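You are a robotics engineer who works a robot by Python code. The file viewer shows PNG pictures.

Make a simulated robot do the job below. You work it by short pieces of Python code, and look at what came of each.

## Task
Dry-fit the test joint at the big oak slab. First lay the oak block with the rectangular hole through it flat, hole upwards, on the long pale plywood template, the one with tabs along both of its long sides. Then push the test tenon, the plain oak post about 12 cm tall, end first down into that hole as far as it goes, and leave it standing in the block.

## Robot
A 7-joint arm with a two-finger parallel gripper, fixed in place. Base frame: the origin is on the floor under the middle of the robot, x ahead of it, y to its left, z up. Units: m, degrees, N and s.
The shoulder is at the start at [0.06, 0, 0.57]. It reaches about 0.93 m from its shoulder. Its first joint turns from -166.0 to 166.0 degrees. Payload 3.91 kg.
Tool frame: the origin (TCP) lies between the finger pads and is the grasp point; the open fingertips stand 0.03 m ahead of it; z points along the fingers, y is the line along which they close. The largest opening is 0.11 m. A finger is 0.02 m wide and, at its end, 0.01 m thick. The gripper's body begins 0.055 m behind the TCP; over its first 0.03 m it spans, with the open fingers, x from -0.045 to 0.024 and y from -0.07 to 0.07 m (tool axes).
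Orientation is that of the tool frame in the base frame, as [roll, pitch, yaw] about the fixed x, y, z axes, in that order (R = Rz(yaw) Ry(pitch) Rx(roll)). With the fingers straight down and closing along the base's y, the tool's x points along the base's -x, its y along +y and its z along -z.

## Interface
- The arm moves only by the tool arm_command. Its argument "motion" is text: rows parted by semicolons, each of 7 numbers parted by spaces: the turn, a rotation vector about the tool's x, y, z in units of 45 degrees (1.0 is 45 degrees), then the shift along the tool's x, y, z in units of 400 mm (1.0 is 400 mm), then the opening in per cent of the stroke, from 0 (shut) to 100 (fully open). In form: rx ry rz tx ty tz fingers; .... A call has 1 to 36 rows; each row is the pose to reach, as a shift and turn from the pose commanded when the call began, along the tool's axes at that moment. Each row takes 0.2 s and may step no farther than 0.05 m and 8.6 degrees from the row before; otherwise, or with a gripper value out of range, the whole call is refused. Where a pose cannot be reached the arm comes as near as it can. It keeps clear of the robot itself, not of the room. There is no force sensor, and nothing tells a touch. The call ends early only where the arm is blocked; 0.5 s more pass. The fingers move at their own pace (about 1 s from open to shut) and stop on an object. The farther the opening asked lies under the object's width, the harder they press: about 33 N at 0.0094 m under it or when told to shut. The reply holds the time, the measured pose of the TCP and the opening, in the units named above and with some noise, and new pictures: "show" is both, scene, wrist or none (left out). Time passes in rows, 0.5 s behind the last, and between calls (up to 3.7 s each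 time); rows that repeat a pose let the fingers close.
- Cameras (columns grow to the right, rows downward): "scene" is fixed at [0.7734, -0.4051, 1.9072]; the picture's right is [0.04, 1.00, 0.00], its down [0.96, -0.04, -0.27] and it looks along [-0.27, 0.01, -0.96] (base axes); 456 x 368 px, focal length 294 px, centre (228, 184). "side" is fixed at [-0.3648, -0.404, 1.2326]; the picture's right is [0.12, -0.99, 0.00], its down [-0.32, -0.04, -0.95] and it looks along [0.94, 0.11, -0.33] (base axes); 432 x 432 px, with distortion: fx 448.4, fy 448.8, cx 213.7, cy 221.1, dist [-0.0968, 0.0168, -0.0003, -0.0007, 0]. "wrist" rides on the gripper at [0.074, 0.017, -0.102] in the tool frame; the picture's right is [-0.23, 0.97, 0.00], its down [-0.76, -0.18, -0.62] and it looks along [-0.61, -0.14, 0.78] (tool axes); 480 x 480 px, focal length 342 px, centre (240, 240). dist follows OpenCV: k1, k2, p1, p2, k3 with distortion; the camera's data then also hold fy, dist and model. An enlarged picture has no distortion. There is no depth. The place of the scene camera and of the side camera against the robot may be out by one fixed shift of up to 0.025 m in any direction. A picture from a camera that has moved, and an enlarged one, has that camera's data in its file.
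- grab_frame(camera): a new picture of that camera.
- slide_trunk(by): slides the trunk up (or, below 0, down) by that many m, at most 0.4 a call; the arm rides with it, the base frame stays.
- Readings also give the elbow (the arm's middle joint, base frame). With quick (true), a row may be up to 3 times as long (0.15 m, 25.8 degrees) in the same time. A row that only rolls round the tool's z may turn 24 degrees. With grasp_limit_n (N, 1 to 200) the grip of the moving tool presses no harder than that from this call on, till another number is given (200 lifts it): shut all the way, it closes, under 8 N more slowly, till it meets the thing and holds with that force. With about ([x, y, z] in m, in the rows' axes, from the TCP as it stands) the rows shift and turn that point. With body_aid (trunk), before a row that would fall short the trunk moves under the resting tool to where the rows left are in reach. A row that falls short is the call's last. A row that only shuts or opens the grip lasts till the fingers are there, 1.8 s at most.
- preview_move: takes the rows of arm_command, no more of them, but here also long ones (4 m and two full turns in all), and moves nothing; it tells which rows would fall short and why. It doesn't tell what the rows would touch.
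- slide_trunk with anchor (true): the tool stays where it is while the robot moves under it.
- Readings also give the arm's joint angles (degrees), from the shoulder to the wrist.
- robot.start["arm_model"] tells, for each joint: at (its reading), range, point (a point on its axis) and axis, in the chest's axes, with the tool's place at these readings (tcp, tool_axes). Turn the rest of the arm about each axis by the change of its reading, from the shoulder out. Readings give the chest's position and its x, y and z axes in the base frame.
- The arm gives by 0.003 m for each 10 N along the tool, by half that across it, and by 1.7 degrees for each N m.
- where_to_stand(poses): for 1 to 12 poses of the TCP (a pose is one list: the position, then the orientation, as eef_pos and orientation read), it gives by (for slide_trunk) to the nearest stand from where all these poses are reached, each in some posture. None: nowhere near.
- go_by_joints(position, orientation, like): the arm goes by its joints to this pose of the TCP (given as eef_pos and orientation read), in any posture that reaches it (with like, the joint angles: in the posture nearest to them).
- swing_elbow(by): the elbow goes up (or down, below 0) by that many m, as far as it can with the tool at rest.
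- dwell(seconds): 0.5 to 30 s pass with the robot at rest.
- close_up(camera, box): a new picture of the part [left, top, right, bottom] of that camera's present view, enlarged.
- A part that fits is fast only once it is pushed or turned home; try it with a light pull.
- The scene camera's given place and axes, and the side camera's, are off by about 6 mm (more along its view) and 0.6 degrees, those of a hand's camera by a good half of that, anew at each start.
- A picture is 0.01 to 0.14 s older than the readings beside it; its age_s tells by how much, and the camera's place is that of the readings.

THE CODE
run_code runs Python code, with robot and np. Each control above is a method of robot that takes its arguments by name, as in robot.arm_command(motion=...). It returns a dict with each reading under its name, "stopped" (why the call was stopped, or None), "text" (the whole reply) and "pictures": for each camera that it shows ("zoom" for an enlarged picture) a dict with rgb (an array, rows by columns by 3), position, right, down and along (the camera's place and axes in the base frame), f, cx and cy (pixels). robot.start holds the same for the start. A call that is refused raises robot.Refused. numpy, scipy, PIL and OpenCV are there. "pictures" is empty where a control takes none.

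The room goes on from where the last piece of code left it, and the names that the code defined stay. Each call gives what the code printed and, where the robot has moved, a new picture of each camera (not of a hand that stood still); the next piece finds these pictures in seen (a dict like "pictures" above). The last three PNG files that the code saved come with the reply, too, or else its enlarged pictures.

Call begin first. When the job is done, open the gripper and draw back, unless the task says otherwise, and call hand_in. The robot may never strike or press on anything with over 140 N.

Request:
begin()

```text
The code runs in /workdir/runs/start0.
time: 0.0
eef_pos: [0.5619, 0.0893, 0.8313]
orientation: [-180.0, 0.0, -180.0]
finger_gap: 0.1099
joint angles: [-13.9, 24.7, -7.6, 47.4, 3.4, 107.9, 8.1]
elbow: [0.2459, 0.0409, 0.8934]
trunk travel left (down, up): [-0.125, 0.065]
chest position: [0.0013, 0.0005, 0.5694]
chest axes: [[1.0, 0.0, -0.0024], [0.0, 1.0, -0.0016], [0.0024, 0.0016, 1.0]]
at 0 s; pictures: scene, wrist, side
```

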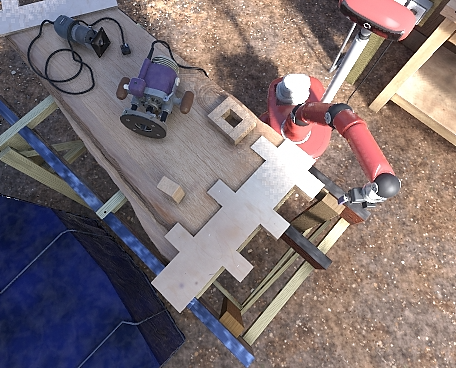

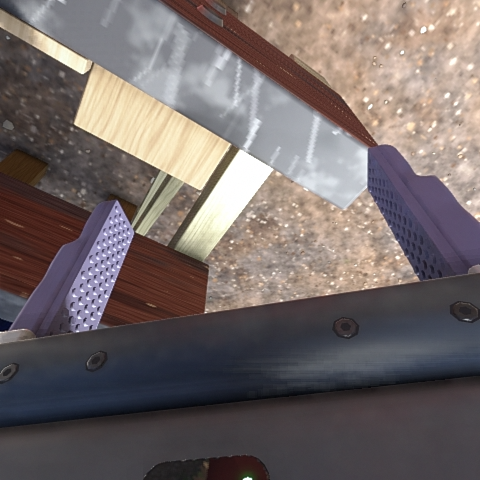

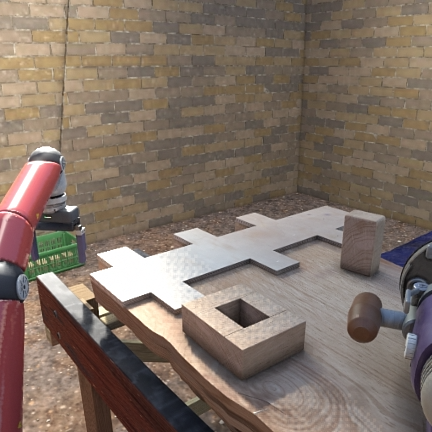

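```python
print(robot.start.keys())
print(robot.start['arm_model'])
for k,v in robot.start['pictures'].items():
    print(k,{a:b for a,b in v.items() if a!='rgb'})
r1=robot.close_up(camera='scene',box=[140,80,340,280])
r2=robot.close_up(camera='side',box=[160,260,330,400])
r3=robot.close_up(camera='side',box=[310,190,410,290])
for r in (r1,r2,r3):
    print({a:b for a,b in r['pictures']['zoom'].items() if a!='rgb'}, r['pictures']['zoom']['rgb'].shape)
```

```text
dict_keys(['stopped', 'text', 'time', 'eef_pos', 'orientation', 'finger_gap', 'joint angles', 'elbow', 'trunk travel left (down, up)', 'chest position', 'chest axes', 'pictures', 'arm_model'])
{'at': [-13.9, 24.72, -7.59, 47.43, 3.37, 107.92, 8.07], 'range': [[-164.0, 164.0], [-84.0, 118.0], [-147.0, 147.0], [2.0, 147.0], [-164.0, 164.0], [-115.0, 115.0], [-172.0, 172.0]], 'point': [[0.059, -0.0006, -0.1671], [0.0587, -0.0009, 0.0004], [0.104, 0.0102, 0.1025], [0.2443, 0.0396, 0.3252], [0.3363, 0.0547, 0.3957], [0.5575, 0.0858, 0.469], [0.5577, 0.086, 0.399]], 'axis': [[0.0024, 0.0016, -1.0], [-0.2403, 0.9707, 0.001], [0.4038, 0.099, 0.9095], [-0.1217, 0.9911, -0.0539], [0.9409, 0.1325, 0.3117], [-0.14, 0.9901, 0.0019], [0.0039, 0.0025, -1.0]], 'slides': [False, False, False, False, False, False, False], 'tcp': [0.5583, 0.0863, 0.264], 'tool_axes': [[-1.0, 0.0004, -0.0039], [0.0004, 1.0, 0.0025], [0.0039, 0.0025, -1.0]]}
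scene {'position': array([ 0.7734, -0.4051,  1.9072]), 'right': array([0.0415, 0.9991, 0.    ]), 'down': array([ 0.9612, -0.0399, -0.2729]), 'along': array([-0.2727,  0.0113, -0.962 ]), 'f': 294.5, 'cx': 228.0, 'cy': 184.0, 'age_s': 0.066}
wrist {'position': array([0.489 , 0.1068, 0.933 ]), 'right': array([ 0.2281,  0.9737, -0.001 ]), 'down': array([ 0.7616, -0.1778,  0.6232]), 'along': array([ 0.6066, -0.1429, -0.7821]), 'f': 342.2, 'cx': 240.0, 'cy': 240.0, 'age_s': 0.049}
side {'position': array([-0.3648, -0.404 ,  1.2326]), 'right': array([ 0.1205, -0.9927,  0.    ]), 'down': array([-0.3238, -0.0393, -0.9453]), 'along': array([ 0.9384,  0.114 , -0.3261]), 'f': 448.4, 'cx': 213.7, 'cy': 221.1, 'fy': 448.8, 'dist': array([-0.0968,  0.0168, -0.0003, -0.0007,  0.    ]), 'model': 'radial', 'age_s': 0.095}
{'position': array([ 0.7734, -0.4051,  1.9072]), 'right': array([0.0415, 0.9991, 0.    ]), 'down': array([ 0.9612, -0.0399, -0.2729]), 'along': array([-0.2727,  0.0113, -0.962 ]), 'f': 541.8, 'cx': 205.9, 'cy': 191.4, 'age_s': 0.066} (368, 456, 3)
{'position': array([-0.3648, -0.404 ,  1.2326]), 'right': array([ 0.1205, -0.9927,  0.    ]), 'down': array([-0.3238, -0.0393, -0.9453]), 'along': array([ 0.9384,  0.114 , -0.3261]), 'f': 1115.7, 'cx': 135.7, 'cy': -60.1, 'age_s': 0.095} (432, 432, 3)
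{'position': array([-0.3648, -0.404 ,  1.2326]), 'right': array([ 0.1205, -0.9927,  0.    ]), 'down': array([-0.3238, -0.0393, -0.9453]), 'along': array([ 0.9384,  0.114 , -0.3261]), 'f': 1863.4, 'cx': -402.3, 'cy': 135.5, 'age_s': 0.095} (432, 432, 3)
at 0 s; pictures: 002_zoom.png, 003_zoom.png, 004_zoom.png
```

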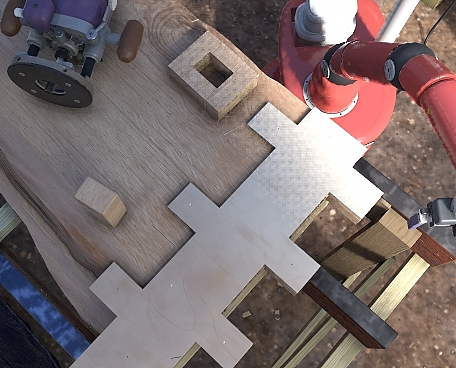

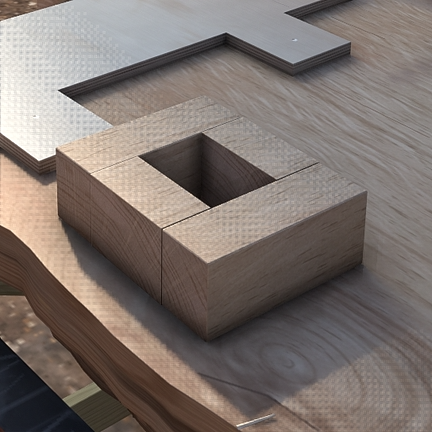

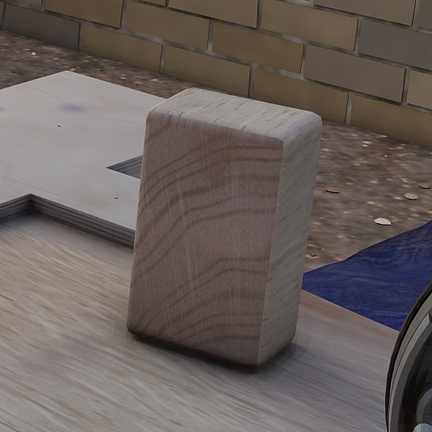

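```python
import numpy as np, cv2
from PIL import Image
from scipy.spatial.transform import Rotation as Rot
np.set_printoptions(precision=4,suppress=True)
def ray(c,u,v):
    x=(u-c['cx'])/c['f']; y=(v-c['cy'])/c.get('fy',c['f'])
    if 'dist' in c:
        p=cv2.undistortPoints(np.array([[[u,v]]],float),np.array([[c['f'],0,c['cx']],[0,c['fy'],c['cy']],[0,0,1]]),np.array(c['dist']))[0,0]; x,y=p
    d=c['along']+x*c['right']+y*c['down']
    return np.array(c['position']),d/np.linalg.norm(d)
def proj(c,P):
    d=np.asarray(P)-c['position']; z=d@c['along']; x=d@c['right']/z; y=d@c['down']/z
    if 'dist' in c:
        k=c['dist']; r2=x*x+y*y; s=1+k[0]*r2+k[1]*r2*r2; x,y=x*s,y*s
    return np.stack([c['cx']+c['f']*x,c['cy']+c.get('fy',c['f'])*y],-1)
def tri(*obs):
    A=np.zeros((3,3));b=np.zeros(3);rs=[ray(*o) for o in obs]
    for o,d in rs:
        M=np.eye(3)-np.outer(d,d);A+=M;b+=M@o
    P=np.linalg.solve(A,b)
    return P,[round(float(np.linalg.norm(np.cross(P-o,d))),4) for o,d in rs]
def onz(c,u,v,z):
    o,d=ray(c,u,v); return o+d*(z-o[2])/d[2]
def save(img,name,s=2):
    Image.fromarray(img).resize((int(img.shape[1]*s),int(img.shape[0]*s)),Image.LANCZOS).save(name)
Zs_block=robot.close_up(camera='scene',box=[195,88,271,150])['pictures']['zoom']
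Zs_post=robot.close_up(camera='scene',box=[135,160,211,222])['pictures']['zoom']
Zd_block=r2['pictures']['zoom']; Zd_post=r3['pictures']['zoom']
save(Zs_block['rgb'],'a.png');save(Zs_post['rgb'],'b.png');save(Zd_block['rgb'],'c.png')
```

```text
at 0 s; pictures: a.png, b.png, c.png
```

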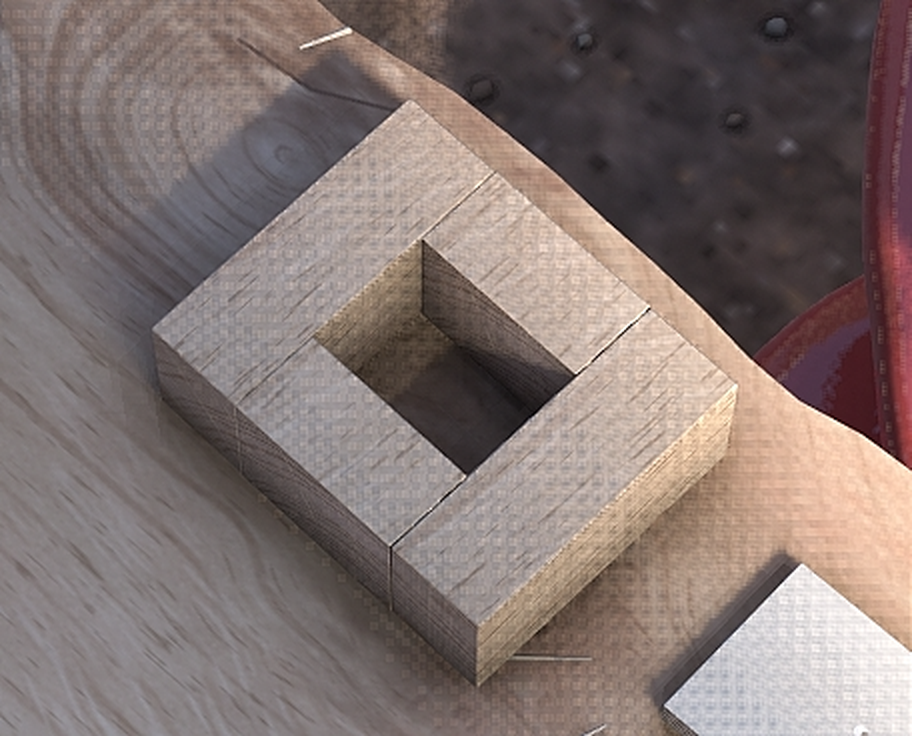

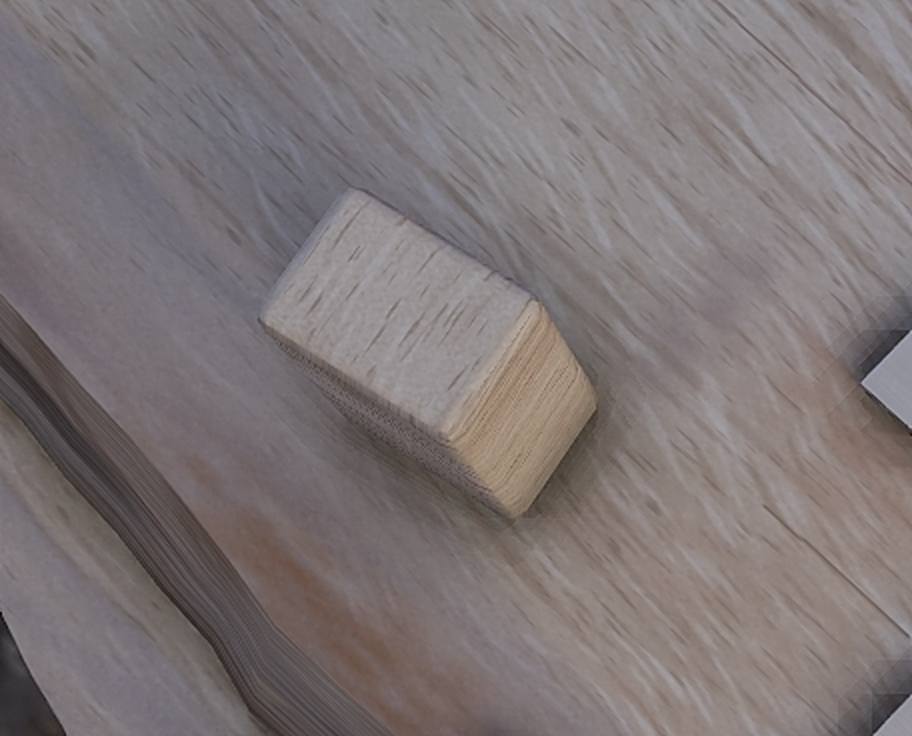

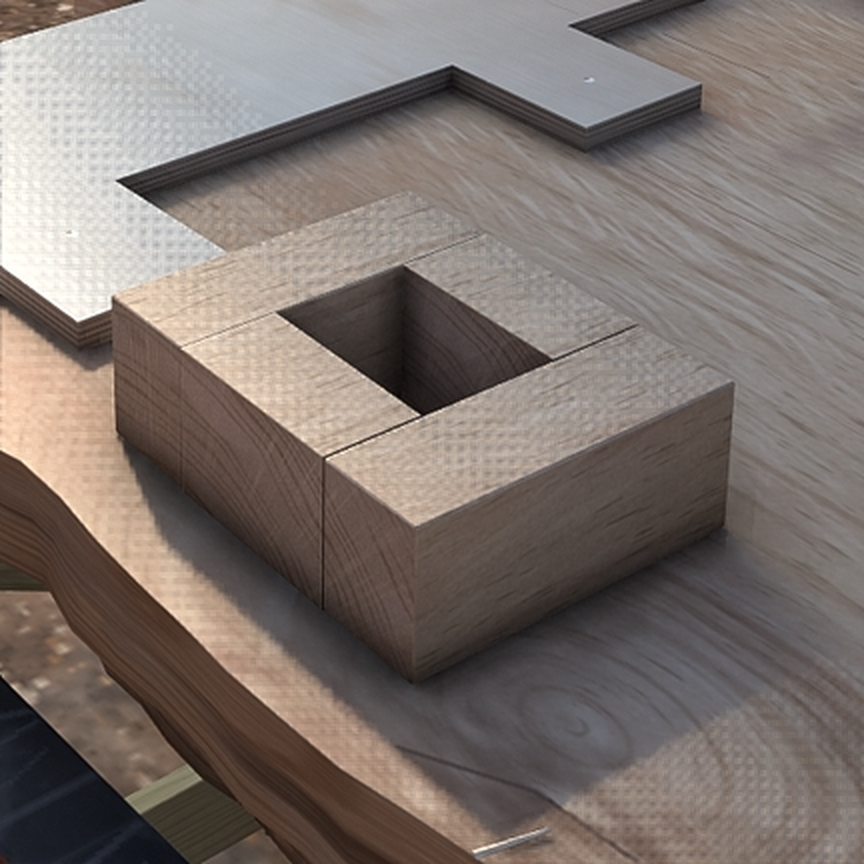

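```python
def T2(c1,p1,c2,p2,s1=2,s2=2): return tri((c1,p1[0]/s1,p1[1]/s1),(c2,p2[0]/s2,p2[1]/s2))
pts={'A':((412,100),(416,527)),'B':((737,385),(112,296)),'C':((479,626),(410,192)),'D':((153,330),(733,382)),
'a':((424,239),(421,413)),'b':((577,375),(277,313)),'c':((467,476),(404,266)),'d':((314,338),(555,360)),
'Db':((162,394),(725,528)),'Bb':((727,452),(118,432)),'tab':((803,563),(79,322))}
P={}
for k,(a,b) in pts.items():
    P[k],e=T2(Zs_block,a,Zd_block,b);print(k,P[k],e)
for a,b in ['AB','BC','CD','DA','ab','bc','cd','da']:
    d=P[b]-P[a];print(a,b,np.linalg.norm(d),np.degrees(np.arctan2(d[1],d[0])))
pp={'p1':((352,185),(280,138)),'p2':((540,300),(147,110)),'p3':((448,440),(190,87)),'p4':((258,320),(322,117)),'p2b':((598,403),(127,333))}
for k,(a,b) in pp.items():
    P[k],e=T2(Zs_post,a,Zd_post,b,2,1);print(k,P[k],e)
Zs_all=robot.close_up(camera='scene',box=[130,120,360,320])['pictures']['zoom']
Zd_all=robot.close_up(camera='side',box=[70,150,370,400])['pictures']['zoom']
save(Zs_all['rgb'],'a.png');save(Zd_all['rgb'],'b.png')
save(robot.start['pictures']['scene']['rgb'],'c.png',2.5)
```

```text
A [ 0.1266 -0.3775  0.8866] [0.0044, 0.0044]
B [ 0.2358 -0.277   0.886 ] [0.0044, 0.0044]
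C [ 0.3163 -0.3643  0.8862] [0.0043, 0.0043]
D [ 0.2071 -0.4646  0.8863] [0.0038, 0.0038]
a [ 0.1789 -0.3758  0.8874] [0.0044, 0.0044]
b [ 0.2302 -0.3288  0.8868] [0.0046, 0.0046]
c [ 0.2641 -0.3656  0.8865] [0.0043, 0.0043]
d [ 0.2127 -0.4131  0.8867] [0.0044, 0.0044]
Db [ 0.2049 -0.465   0.8386] [0.004, 0.004]
Bb [ 0.2353 -0.2768  0.8378] [0.0054, 0.0054]
tab [ 0.2821 -0.2554  0.8487] [0.005, 0.005]
A B 0.14847365338169624 42.650778295142565
B C 0.11872920215033822 -47.36196092000254
C D 0.1482264223235329 -137.41458298883853
D A 0.11856062516530565 132.75704043012948
a b 0.0695985459027426 42.523645626967266
b c 0.05011648598227674 -47.33811844216719
c d 0.06998342849989807 -137.33134736048126
d a 0.050299316183458224 132.21960451923874
p1 [ 0.4643 -0.6116  0.9556] [0.0031, 0.0031]
p2 [ 0.5007 -0.5582  0.9551] [0.0033, 0.0033]
p3 [ 0.5401 -0.5843  0.955 ] [0.0039, 0.0039]
p4 [ 0.5025 -0.6385  0.9539] [0.0038, 0.0038]
p2b [ 0.5017 -0.5589  0.8384] [0.0041, 0.0041]
at 0 s; pictures: a.png, b.png, c.png
```

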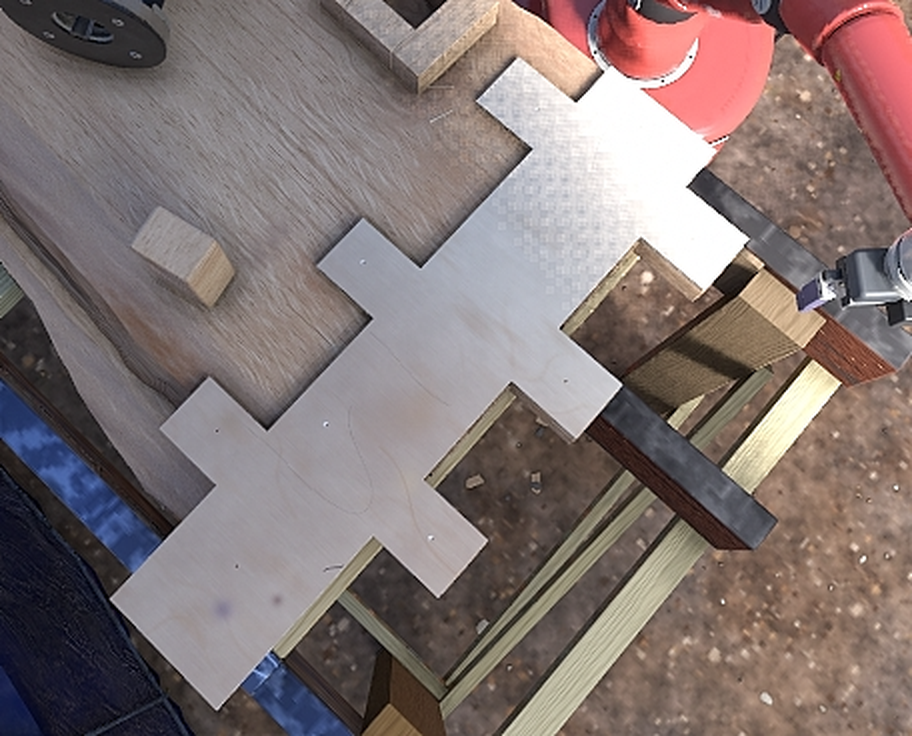

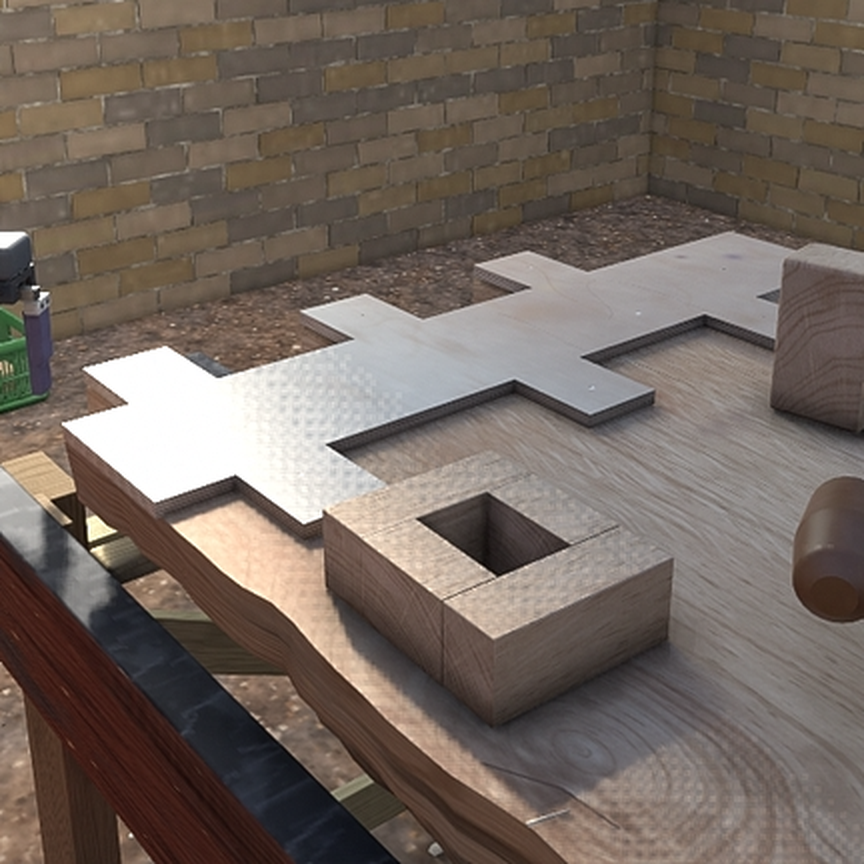

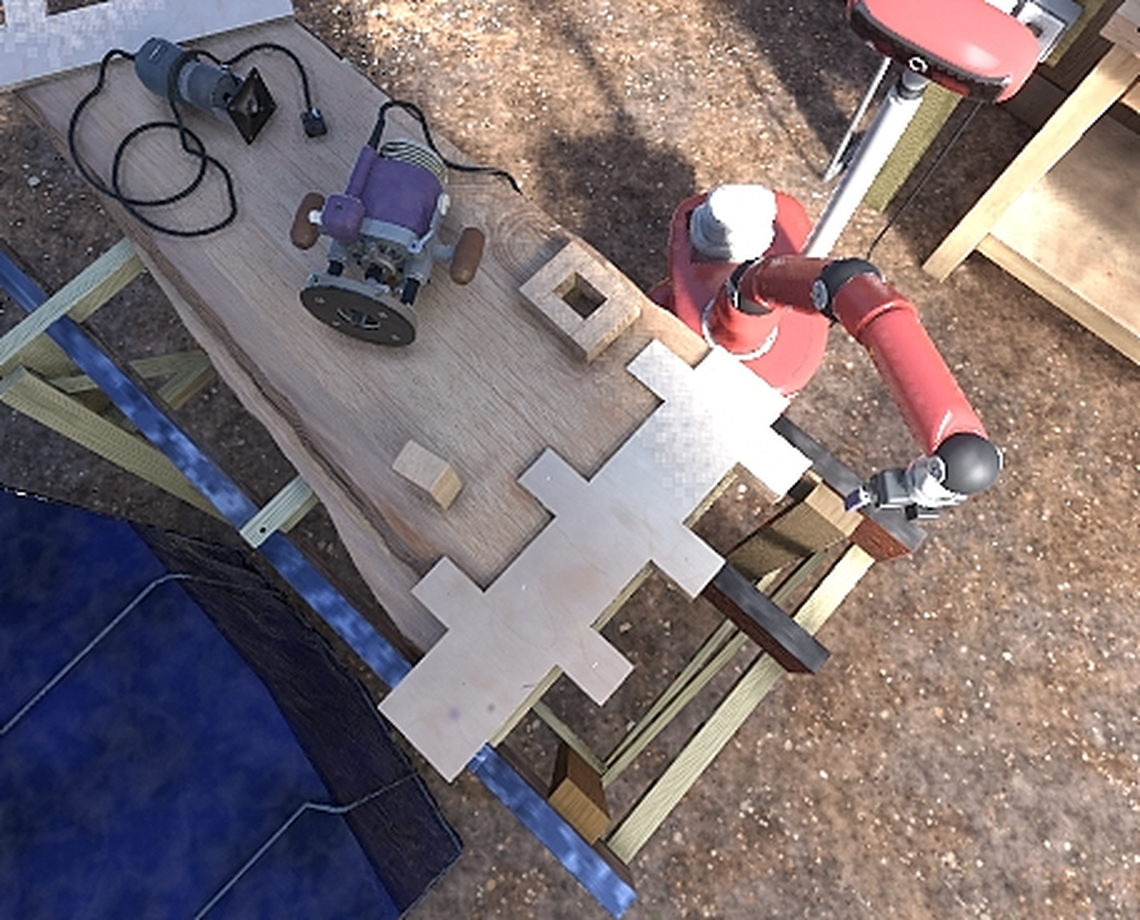

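```python
am=robot.start['arm_model']
def fk(q,chest=None):
    chest=chest or (np.array(robot.start['chest position']),np.array(robot.start['chest axes']).T)
    R=np.eye(3);t=np.zeros(3);pts=[]
    for i in range(7):
        p=np.array(am['point'][i]);a=np.array(am['axis'][i]);a=a/np.linalg.norm(a)
        pts.append(R@p+t)
        Ri=Rot.from_rotvec(a*np.radians(q[i]-am['at'][i])).as_matrix()
        t=t+R@(p-Ri@p);R=R@Ri
    tcp=R@np.array(am['tcp'])+t;Rt=R@np.array(am['tool_axes']).T
    cp,cR=chest
    return cp+cR@tcp,cR@Rt,np.array([cp+cR@p for p in pts])
print(fk(am['at']))
from scipy.optimize import least_squares
def toolR(az,tilt,flip=False):
    # fingers point down, tilted outward by tilt toward azimuth az
    R=Rot.from_euler('z',az,degrees=True)*Rot.from_euler('y',-tilt,degrees=True)*Rot.from_matrix(np.diag([-1,1,-1.]))
    if flip: R=R*Rot.from_euler('z',180,degrees=True)
    return R.as_matrix()
def eul(R): return Rot.from_matrix(R).as_euler('xyz',degrees=True).tolist()
rng=np.array(am['range'])
def ik(p,R,q0=None,dz=0.06):
    ch=(np.array(robot.start['chest position'])+[0,0,dz],np.array(robot.start['chest axes']).T)
    if q0 is None: q0=[-np.degrees(np.arctan2(p[1],p[0]-.06)),15,0,55,0,80,0]
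    q0=np.array(q0,float)
    def f(q):
        a,b,_=fk(q,ch);return np.r_[(a-p)*100,Rot.from_matrix(b@R.T).as_rotvec()*20,(q[2]-q0[2])*0.001]
    s=least_squares(f,q0,bounds=(rng[:,0],rng[:,1]))
    return s.x.round(1),np.abs(s.fun[:6]).max().round(3),fk(s.x,ch)[2][3]
for nm,(u,v) in {'n1':(608,67),'n2':(715,150),'m1':(422,267),'m2':(560,330),'m3':(512,382),'m4':(372,318),'k1':(531,148),'k2':(640,238),'f1':(112,600),'f2':(218,710),'t1':(578,102),'t2':(688,187)}.items():
    P[nm]=onz(Zs_all,u/2,v/2,0.849);print(nm,P[nm])
for nm,p,az,tilts in [('block',[.26,-.335,.88],-47,[0,10,20,30]),('blockup',[.26,-.335,.96],-47,[0,10,20,30]),('placemid',[.59,-.27,.93],-47,[0,10,20,30]),('placenear',[.46,-.17,.93],-47,[0,10,20,30]),('post',[.50,-.6,.93],-34,[45,55,65,75]),('postup',[.50,-.6,1.02],-34,[45,55,65,75]),('ins',[.42,-.2,1.02],-47,[45,55,65,75]),('ins2',[.55,-.31,1.02],-47,[45,55,65,75])]:
    for t in tilts: print(nm,t,*ik(np.array(p),toolR(az,t)))
```

```text
(array([0.5602, 0.0872, 0.8319]), array([[-1.    ,  0.0004,  0.0015],
       [ 0.0004,  1.    ,  0.0009],
       [-0.0015,  0.0009, -1.    ]]), array([[ 0.0599, -0.0004,  0.4022],
       [ 0.06  , -0.0004,  0.5697],
       [ 0.1055,  0.0109,  0.6716],
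       [ 0.2464,  0.0406,  0.894 ],
       [ 0.3385,  0.0558,  0.9642],
       [ 0.5599,  0.0871,  1.0369],
       [ 0.56  ,  0.0871,  0.9669]]))
n1 [ 0.2969 -0.1572  0.849 ]
n2 [ 0.395  -0.0552  0.849 ]
m1 [ 0.5075 -0.3653  0.849 ]
m2 [ 0.5774 -0.2318  0.849 ]
m3 [ 0.6269 -0.283   0.849 ]
m4 [ 0.5576 -0.4174  0.849 ]
k1 [ 0.3848 -0.2459  0.849 ]
k2 [ 0.4863 -0.1428  0.849 ]
f1 [ 0.8133 -0.6678  0.849 ]
f2 [ 0.9118 -0.5694  0.849 ]
t1 [ 0.3355 -0.1926  0.849 ]
t2 [ 0.4341 -0.0879  0.849 ]
block 0 [ 59.1   2.2   0.   80.4   0.   97.5 -12.1] 0.0 [ 0.0867 -0.0451  1.0023]
block 10 [ 60.3  -3.4   0.   87.    2.3  86.7 -13.3] 0.0 [ 0.0678 -0.0142  1.0056]
block 20 [ 61.7  -8.8   0.   93.9   5.2  75.5 -15.2] 0.0 [0.0507 0.0168 1.0054]
block 30 [ 63.4 -13.9  -0.  101.    9.   64.2 -18.2] 0.0 [0.0362 0.0468 1.0022]
blockup 0 [ 59.1   7.4   0.   59.8   0.  112.8 -12.1] 0.0 [ 0.104  -0.0742  0.996 ]
blockup 10 [ 60.3   1.2  -0.   67.9   2.3 101.1 -12.7] 0.0 [ 0.0826 -0.0402  1.0032]
blockup 20 [ 61.7  -4.8   0.   76.1   5.   89.3 -13.9] 0.0 [ 0.0629 -0.006   1.0059]
blockup 30 [ 63.4 -10.5  -0.   84.3   8.3  77.3 -16.1] 0.0 [0.0461 0.0272 1.0047]
placemid 0 [ 26.9  40.9  -0.2  15.4   0.1 115.   20. ] 2.69 [ 0.3042 -0.1245  0.8876]
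placemid 10 [ 25.1  41.8  -3.8  12.1  -0.9 112.5  18.8] 1.284 [ 0.3105 -0.1207  0.8834]
placemid 20 [ 24.4  38.9  -0.   16.9  -7.9 105.4  19.3] 0.0 [ 0.3011 -0.1095  0.8971]
placemid 30 [ 22.9  23.9  -0.   46.6 -11.9  81.8  22.9] 0.0 [ 0.2316 -0.073   0.9565]
placenear 0 [ 23.   12.8  -0.   58.1   0.  109.1  24. ] 0.0 [ 0.1707 -0.0473  0.9862]
placenear 10 [20.9  6.8 -0.  66.7 -4.4 97.5 25.2] 0.0 [ 0.1364 -0.0296  0.9969]
placenear 20 [18.6  1.1 -0.  75.1 -9.4 86.1 27.6] 0.0 [ 0.1026 -0.0147  1.0032]
placenear 30 [ 16.   -4.1   0.   83.4 -15.5  75.   31.6] 0.0 [ 0.0705 -0.0034  1.0058]
post 45 [ 58.   48.2  -2.1  12.1  19.4  73.6 -21.7] 1.103 [ 0.2201 -0.2593  0.8508]
post 55 [ 59.2  44.4   0.   21.2  22.9  64.  -25.6] 0.0 [ 0.2078 -0.2489  0.8704]
post 65 [ 60.   33.4   0.   46.9  35.7  42.9 -39.4] 0.0 [ 0.1789 -0.2065  0.9212]
post 75 [ 60.6  29.3   0.   59.4  57.2  30.9 -60.5] 0.0 [ 0.1664 -0.1891  0.9373]
postup 45 [ 58.5  43.3   2.3  12.1  15.2  70.2 -19.7] 3.073 [ 0.2099 -0.242   0.8761]
postup 55 [ 59.4  43.9   2.6  12.1  19.1  65.3 -21.3] 1.804 [ 0.2077 -0.2464  0.8731]
postup 65 [ 59.6  44.7  -1.5  12.1  27.9  60.3 -24.3] 0.742 [ 0.2058 -0.2514  0.8691]
postup 75 [ 60.6  37.4   0.   29.9  37.   45.9 -35.1] 0.0 [ 0.1864 -0.2246  0.9042]
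ins 45 [ 19.7 -10.5   0.   79.4 -20.1  70.7  26.9] 0.0 [0.0307 0.0101 1.0046]
ins 55 [ 17.4 -15.3   0.   88.4 -28.2  59.   33.5] 0.0 [0.0004 0.0182 1.0007]
ins 65 [ 15.3 -19.3   0.   96.9 -39.5  48.5  43.3] 0.0 [-0.0246  0.0227  0.9956]
ins 75 [ 13.7 -22.2   0.  104.8 -55.8  39.9  58.1] 0.0 [-0.0432  0.0247  0.9906]
ins2 45 [ 27.5  17.7  -0.   45.5 -14.2  74.   18.1] 0.0 [ 0.1929 -0.0696  0.9748]
ins2 55 [ 26.4  10.2  -0.   61.2 -20.1  57.   23.4] 0.0 [ 0.1531 -0.0467  0.9913]
ins2 65 [ 25.5   5.2  -0.   73.  -29.5  42.3  32.2] 0.0 [ 0.125  -0.0315  0.999 ]
ins2 75 [ 24.9   2.   -0.   82.6 -46.7  30.   48.6] 0.0 [ 0.1061 -0.0218  1.0025]
at 0 s; pictures: none, as the robot has not moved
```

```python
from scipy.spatial.transform import Slerp
S={'p':np.array(robot.start['eef_pos']),'R':Rot.from_euler('xyz',robot.start['orientation'],degrees=True).as_matrix(),'g':100}
def meas(r): return np.array(r['eef_pos']),Rot.from_euler('xyz',r['orientation'],degrees=True).as_matrix()
def rows_for(wps,step=0.03,astep=5,hold=0):
    p0,R0=S['p'],S['R'];rows=[];pa,Ra=p0,R0
    for p,R,g in wps:
        p=np.array(p,float);rv=Rot.from_matrix(Ra.T@R).as_rotvec()
        n=max(1,int(np.ceil(max(np.linalg.norm(p-pa)/step,np.degrees(np.linalg.norm(rv))/astep))))
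        for i in range(1,n+1):
            pi=pa+(p-pa)*i/n;Ri=Ra@Rot.from_rotvec(rv*i/n).as_matrix()
            rows.append(np.r_[np.degrees(Rot.from_matrix(R0.T@Ri).as_rotvec())/45,R0.T@(pi-p0)/0.4,g])
        pa,Ra=p,R
    rows+= [rows[-1]]*hold
    return '; '.join(' '.join('%.6f'%x for x in r) for r in rows),len(rows)
def report(r):
    p,R=meas(r)
    print('pos',p,'err mm',((p-S['p'])*1000).round(1),'rot err',np.degrees(Rot.from_matrix(R@S['R'].T).as_rotvec()).round(2),'gap',r['finger_gap'],'q',r['joint angles'],'elb',r['elbow'],'trunk',r['trunk travel left (down, up)'],'stopped',r['stopped'])
def move(p=None,R=None,g=None,step=0.03,astep=5,hold=1,via=(),show='none',**kw):
    p=S['p'] if p is None else np.array(p,float);R=S['R'] if R is None else R;g=S['g'] if g is None else g
    m,n=rows_for([(a,b,g) for a,b in via]+[(p,R,g)],step,astep,hold)
    r=robot.arm_command(motion=m,show=show,**kw)
    S.update(p=p,R=R,g=g);S['last']=r;report(r)
    if r['stopped']: print(r['text']); raise RuntimeError('stopped')
    return r
def prev(p,R,via=(),step=0.03,astep=5):
    m,n=rows_for([(a,b,S['g']) for a,b in via]+[(p,R,S['g'])],step,astep)
    print(n,robot.preview_move(motion=m)['text'])
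r=robot.slide_trunk(by=0.06);print(r['text'])
S['p']=S['p']+[0,0,0.06];report(r)
prev([0.52,0.07,1.0],toolR(0,25))
```

```text
time: 1.3
eef_pos: [0.5624, 0.0892, 0.8902]
orientation: [-179.9, -0.1, -180.0]
finger_gap: 0.1099
joint angles: [-13.9, 24.8, -7.5, 47.5, 3.3, 107.9, 8.1]
elbow: [0.2484, 0.0423, 0.9557]
trunk travel left (down, up): [-0.185, 0.005]
chest position: [0.0004, -0.0001, 0.6296]
chest axes: [[1.0, 0.0, -0.0024], [0.0, 1.0, -0.0016], [0.0024, 0.0016, 1.0]]
pos [0.5624 0.0892 0.8902] err mm [ 0.5 -0.1 -1.1] rot err [-0.1  0.1  0. ] gap 0.1099 q [-13.9, 24.8, -7.5, 47.5, 3.3, 107.9, 8.1] elb [0.2484, 0.0423, 0.9557] trunk [-0.185, 0.005] stopped None
5 every row is in reach
at 1 s; pictures: scene, wrist, side
```

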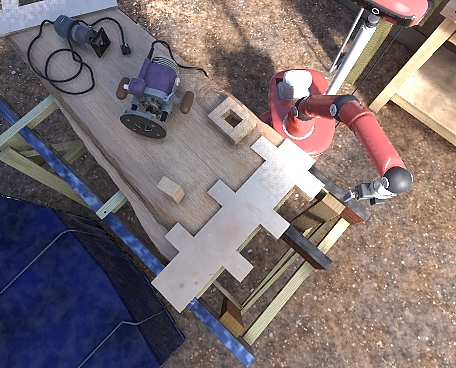

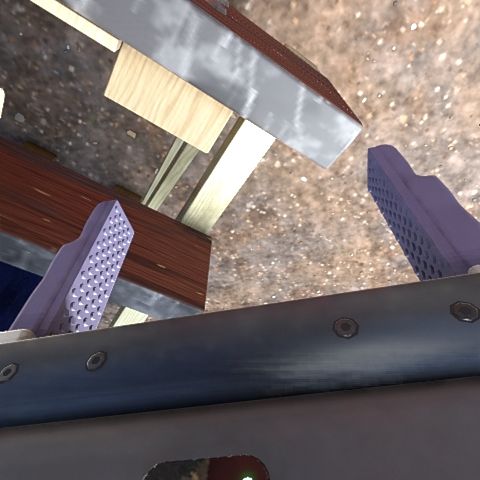

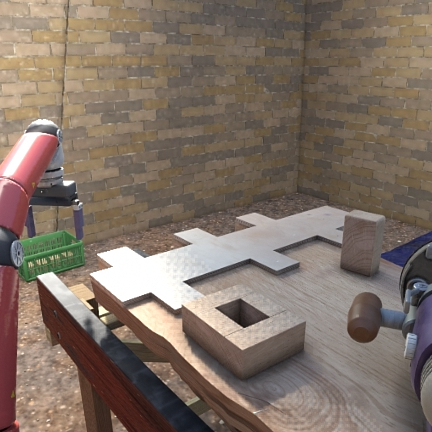

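```python
via=[([0.52,0.07,0.99],toolR(0,20))]
prev([0.40,-0.17,0.99],toolR(-45,10),via)
r=move([0.40,-0.17,0.99],toolR(-45,10),via=via,hold=2)
```

```text
15 every row is in reach
pos [ 0.399  -0.1706  0.9916] err mm [-1.  -0.6  1.6] rot err [ 0.07 -0.21  0.13] gap 0.1099 q [2.8, 2.6, -24.2, 60.6, -1.9, 107.3, 17.4] elb [0.1128, -0.0161, 1.0021] trunk [-0.185, 0.005] stopped None
at 6 s; pictures: scene, wrist, side
```

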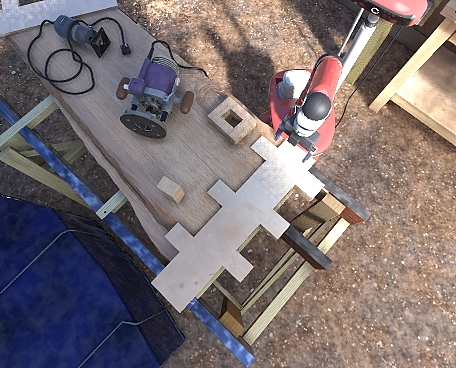

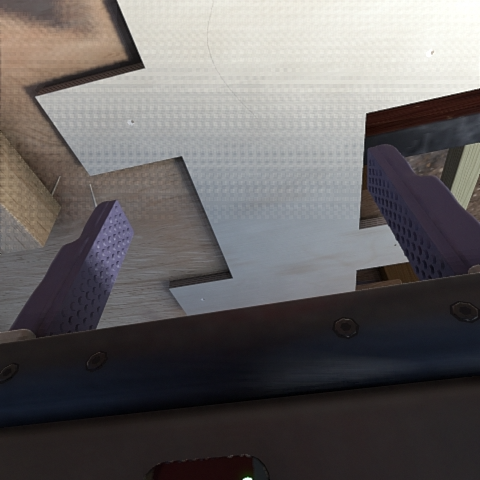

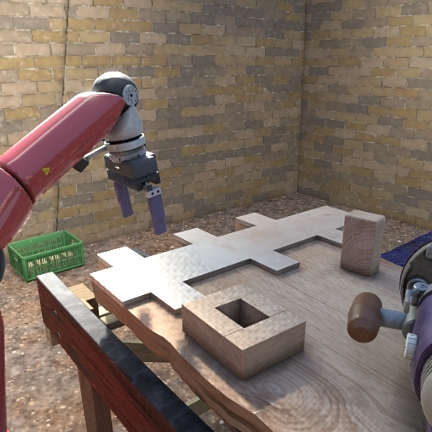

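```python
W={}
def wshot(name):
    r=robot.grab_frame(camera='wrist');c=dict(r['pictures']['wrist']);c['tool']=meas(r) if 'eef_pos' in r else None;W[name]=c;return c
c=wshot('w1');print(c['tool'],c['position'])
save(c['rgb'],'a.png')
for k in ['tab','t1','k1','k2','m1','m2','C']: print(k,proj(c,P[k])*2)
prev([0.235,-0.385,0.99],toolR(-47.4,10))
r=move([0.235,-0.385,0.99],toolR(-47.4,10),hold=2)
c=wshot('w2');save(c['rgb'],'b.png')
for k in 'ABCDabcd': print(k,proj(c,P[k])*2)
```

```text
None [ 0.3465 -0.0942  1.0773]
tab [ 23.5643 180.1721]
t1 [246.0537  94.9235]
k1 [329.0049 297.1166]
k2 [716.0825 205.9519]
m1 [449.0963 549.8393]
m2 [710.9838 449.4246]
C [ 48.6961 489.5989]
10 every row is in reach
pos [ 0.2356 -0.3873  0.9909] err mm [ 0.6 -2.3  0.9] rot err [0.07 0.07 0.4 ] gap 0.1099 q [37.5, 13.4, -44.2, 49.9, 15.8, 111.2, -26.3] elb [0.1337, -0.0896, 0.9865] trunk [-0.185, 0.005] stopped None
A [ 47.8831 -78.4501]
B [ 754.3708 -305.718 ]
C [725.7382 255.9316]
D [283.7828 350.2133]
a [286.0418  49.726 ]
b [568.9167 -28.8419]
c [590.4418 180.2128]
d [356.8947 235.3335]
at 9 s; pictures: scene, wrist, side, a.png, b.png
```

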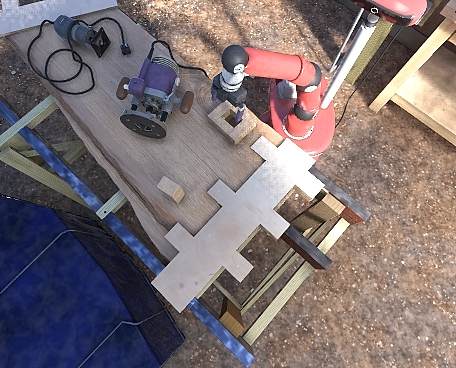

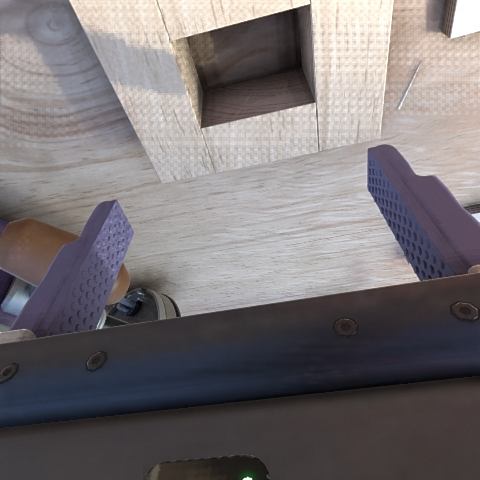

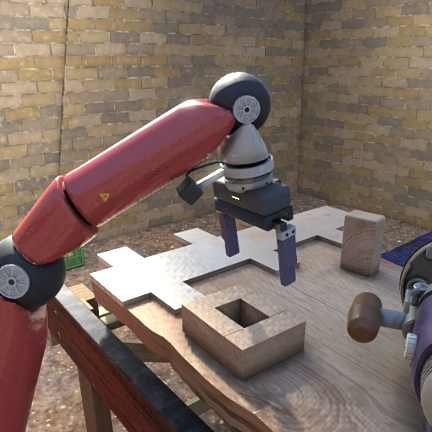

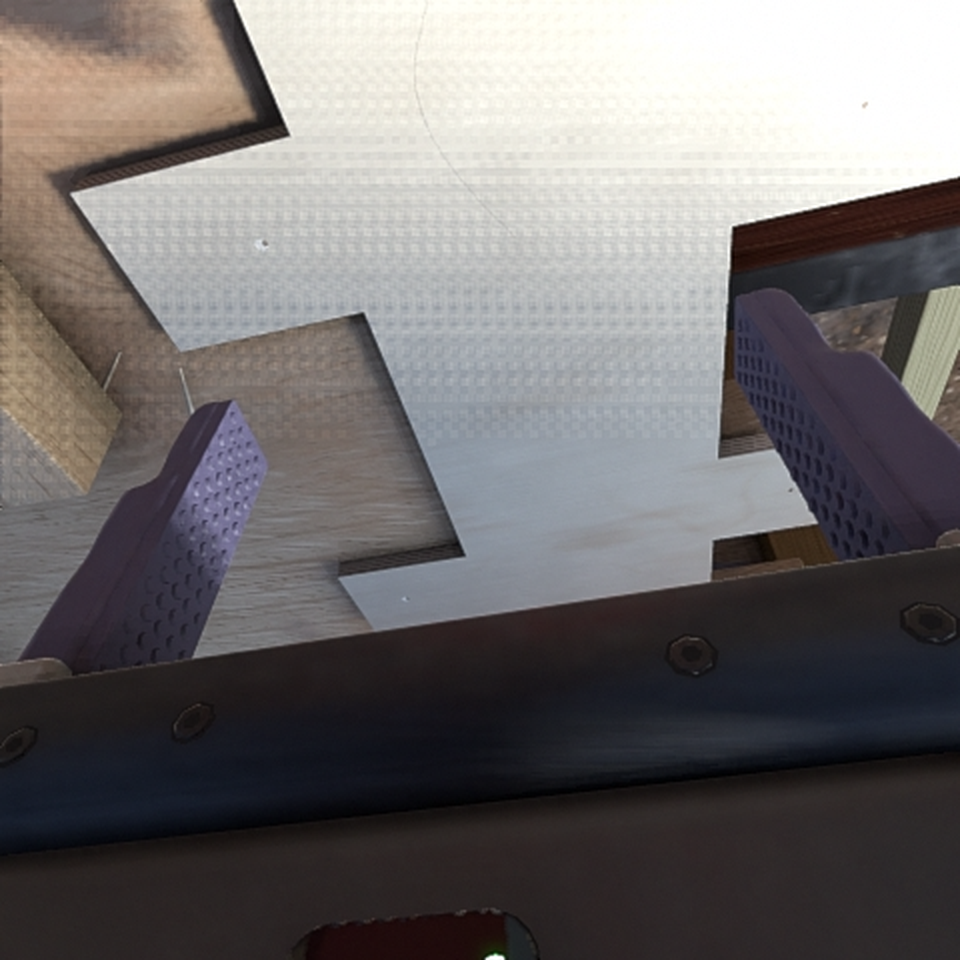

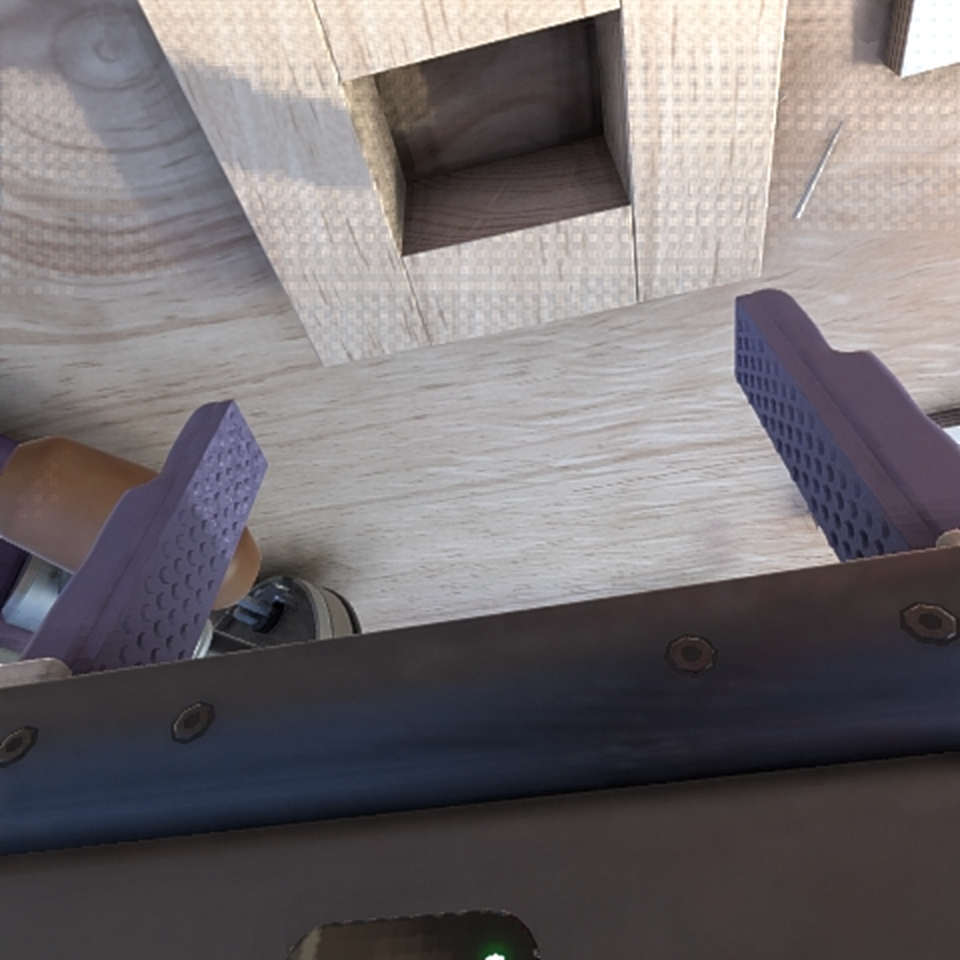

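```python
def zoom_at(cam,Pw,half=None):
    base=robot.start['pictures'][cam];u,v=proj(base,Pw)
    if cam=='scene': hw=half or 38;hh=hw*368/456
    else: hw=hh=half or 36
    return robot.close_up(camera=cam,box=[int(round(u-hw)),int(round(v-hh)),int(round(u+hw)),int(round(v+hh))])['pictures']['zoom']
r=move([0.19,-0.325,0.985],toolR(-47.4,8),hold=2)
c=wshot('w3');save(c['rgb'],'a.png')
prev([0.17,-0.375,0.975],toolR(0,8))
r=move([0.17,-0.375,0.975],toolR(0,8),hold=2)
c=wshot('w4');save(c['rgb'],'b.png')
F4=zoom_at('side',S['p']+[0.01,0.01,-0.01],45);F4t=meas(r);save(F4['rgb'],'c.png')
```

```text
pos [ 0.1881 -0.3245  0.9866] err mm [-1.9  0.5  1.6] rot err [-0.07 -0.07 -0.2 ] gap 0.1099 q [27.1, -2.1, -40.7, 65.7, 1.5, 108.2, -19.7] elb [0.0613, -0.0295, 1.0068] trunk [-0.185, 0.005] stopped None
10 every row is in reach
pos [ 0.1695 -0.375   0.9743] err mm [-0.5  0.  -0.7] rot err [0.1  0.1  0.11] gap 0.1099 q [42.5, 10.1, -46.4, 57.0, 16.8, 114.7, -81.3] elb [0.1082, -0.0836, 0.9944] trunk [-0.185, 0.005] stopped None
at 13 s; pictures: scene, wrist, side, a.png, b.png, c.png
```

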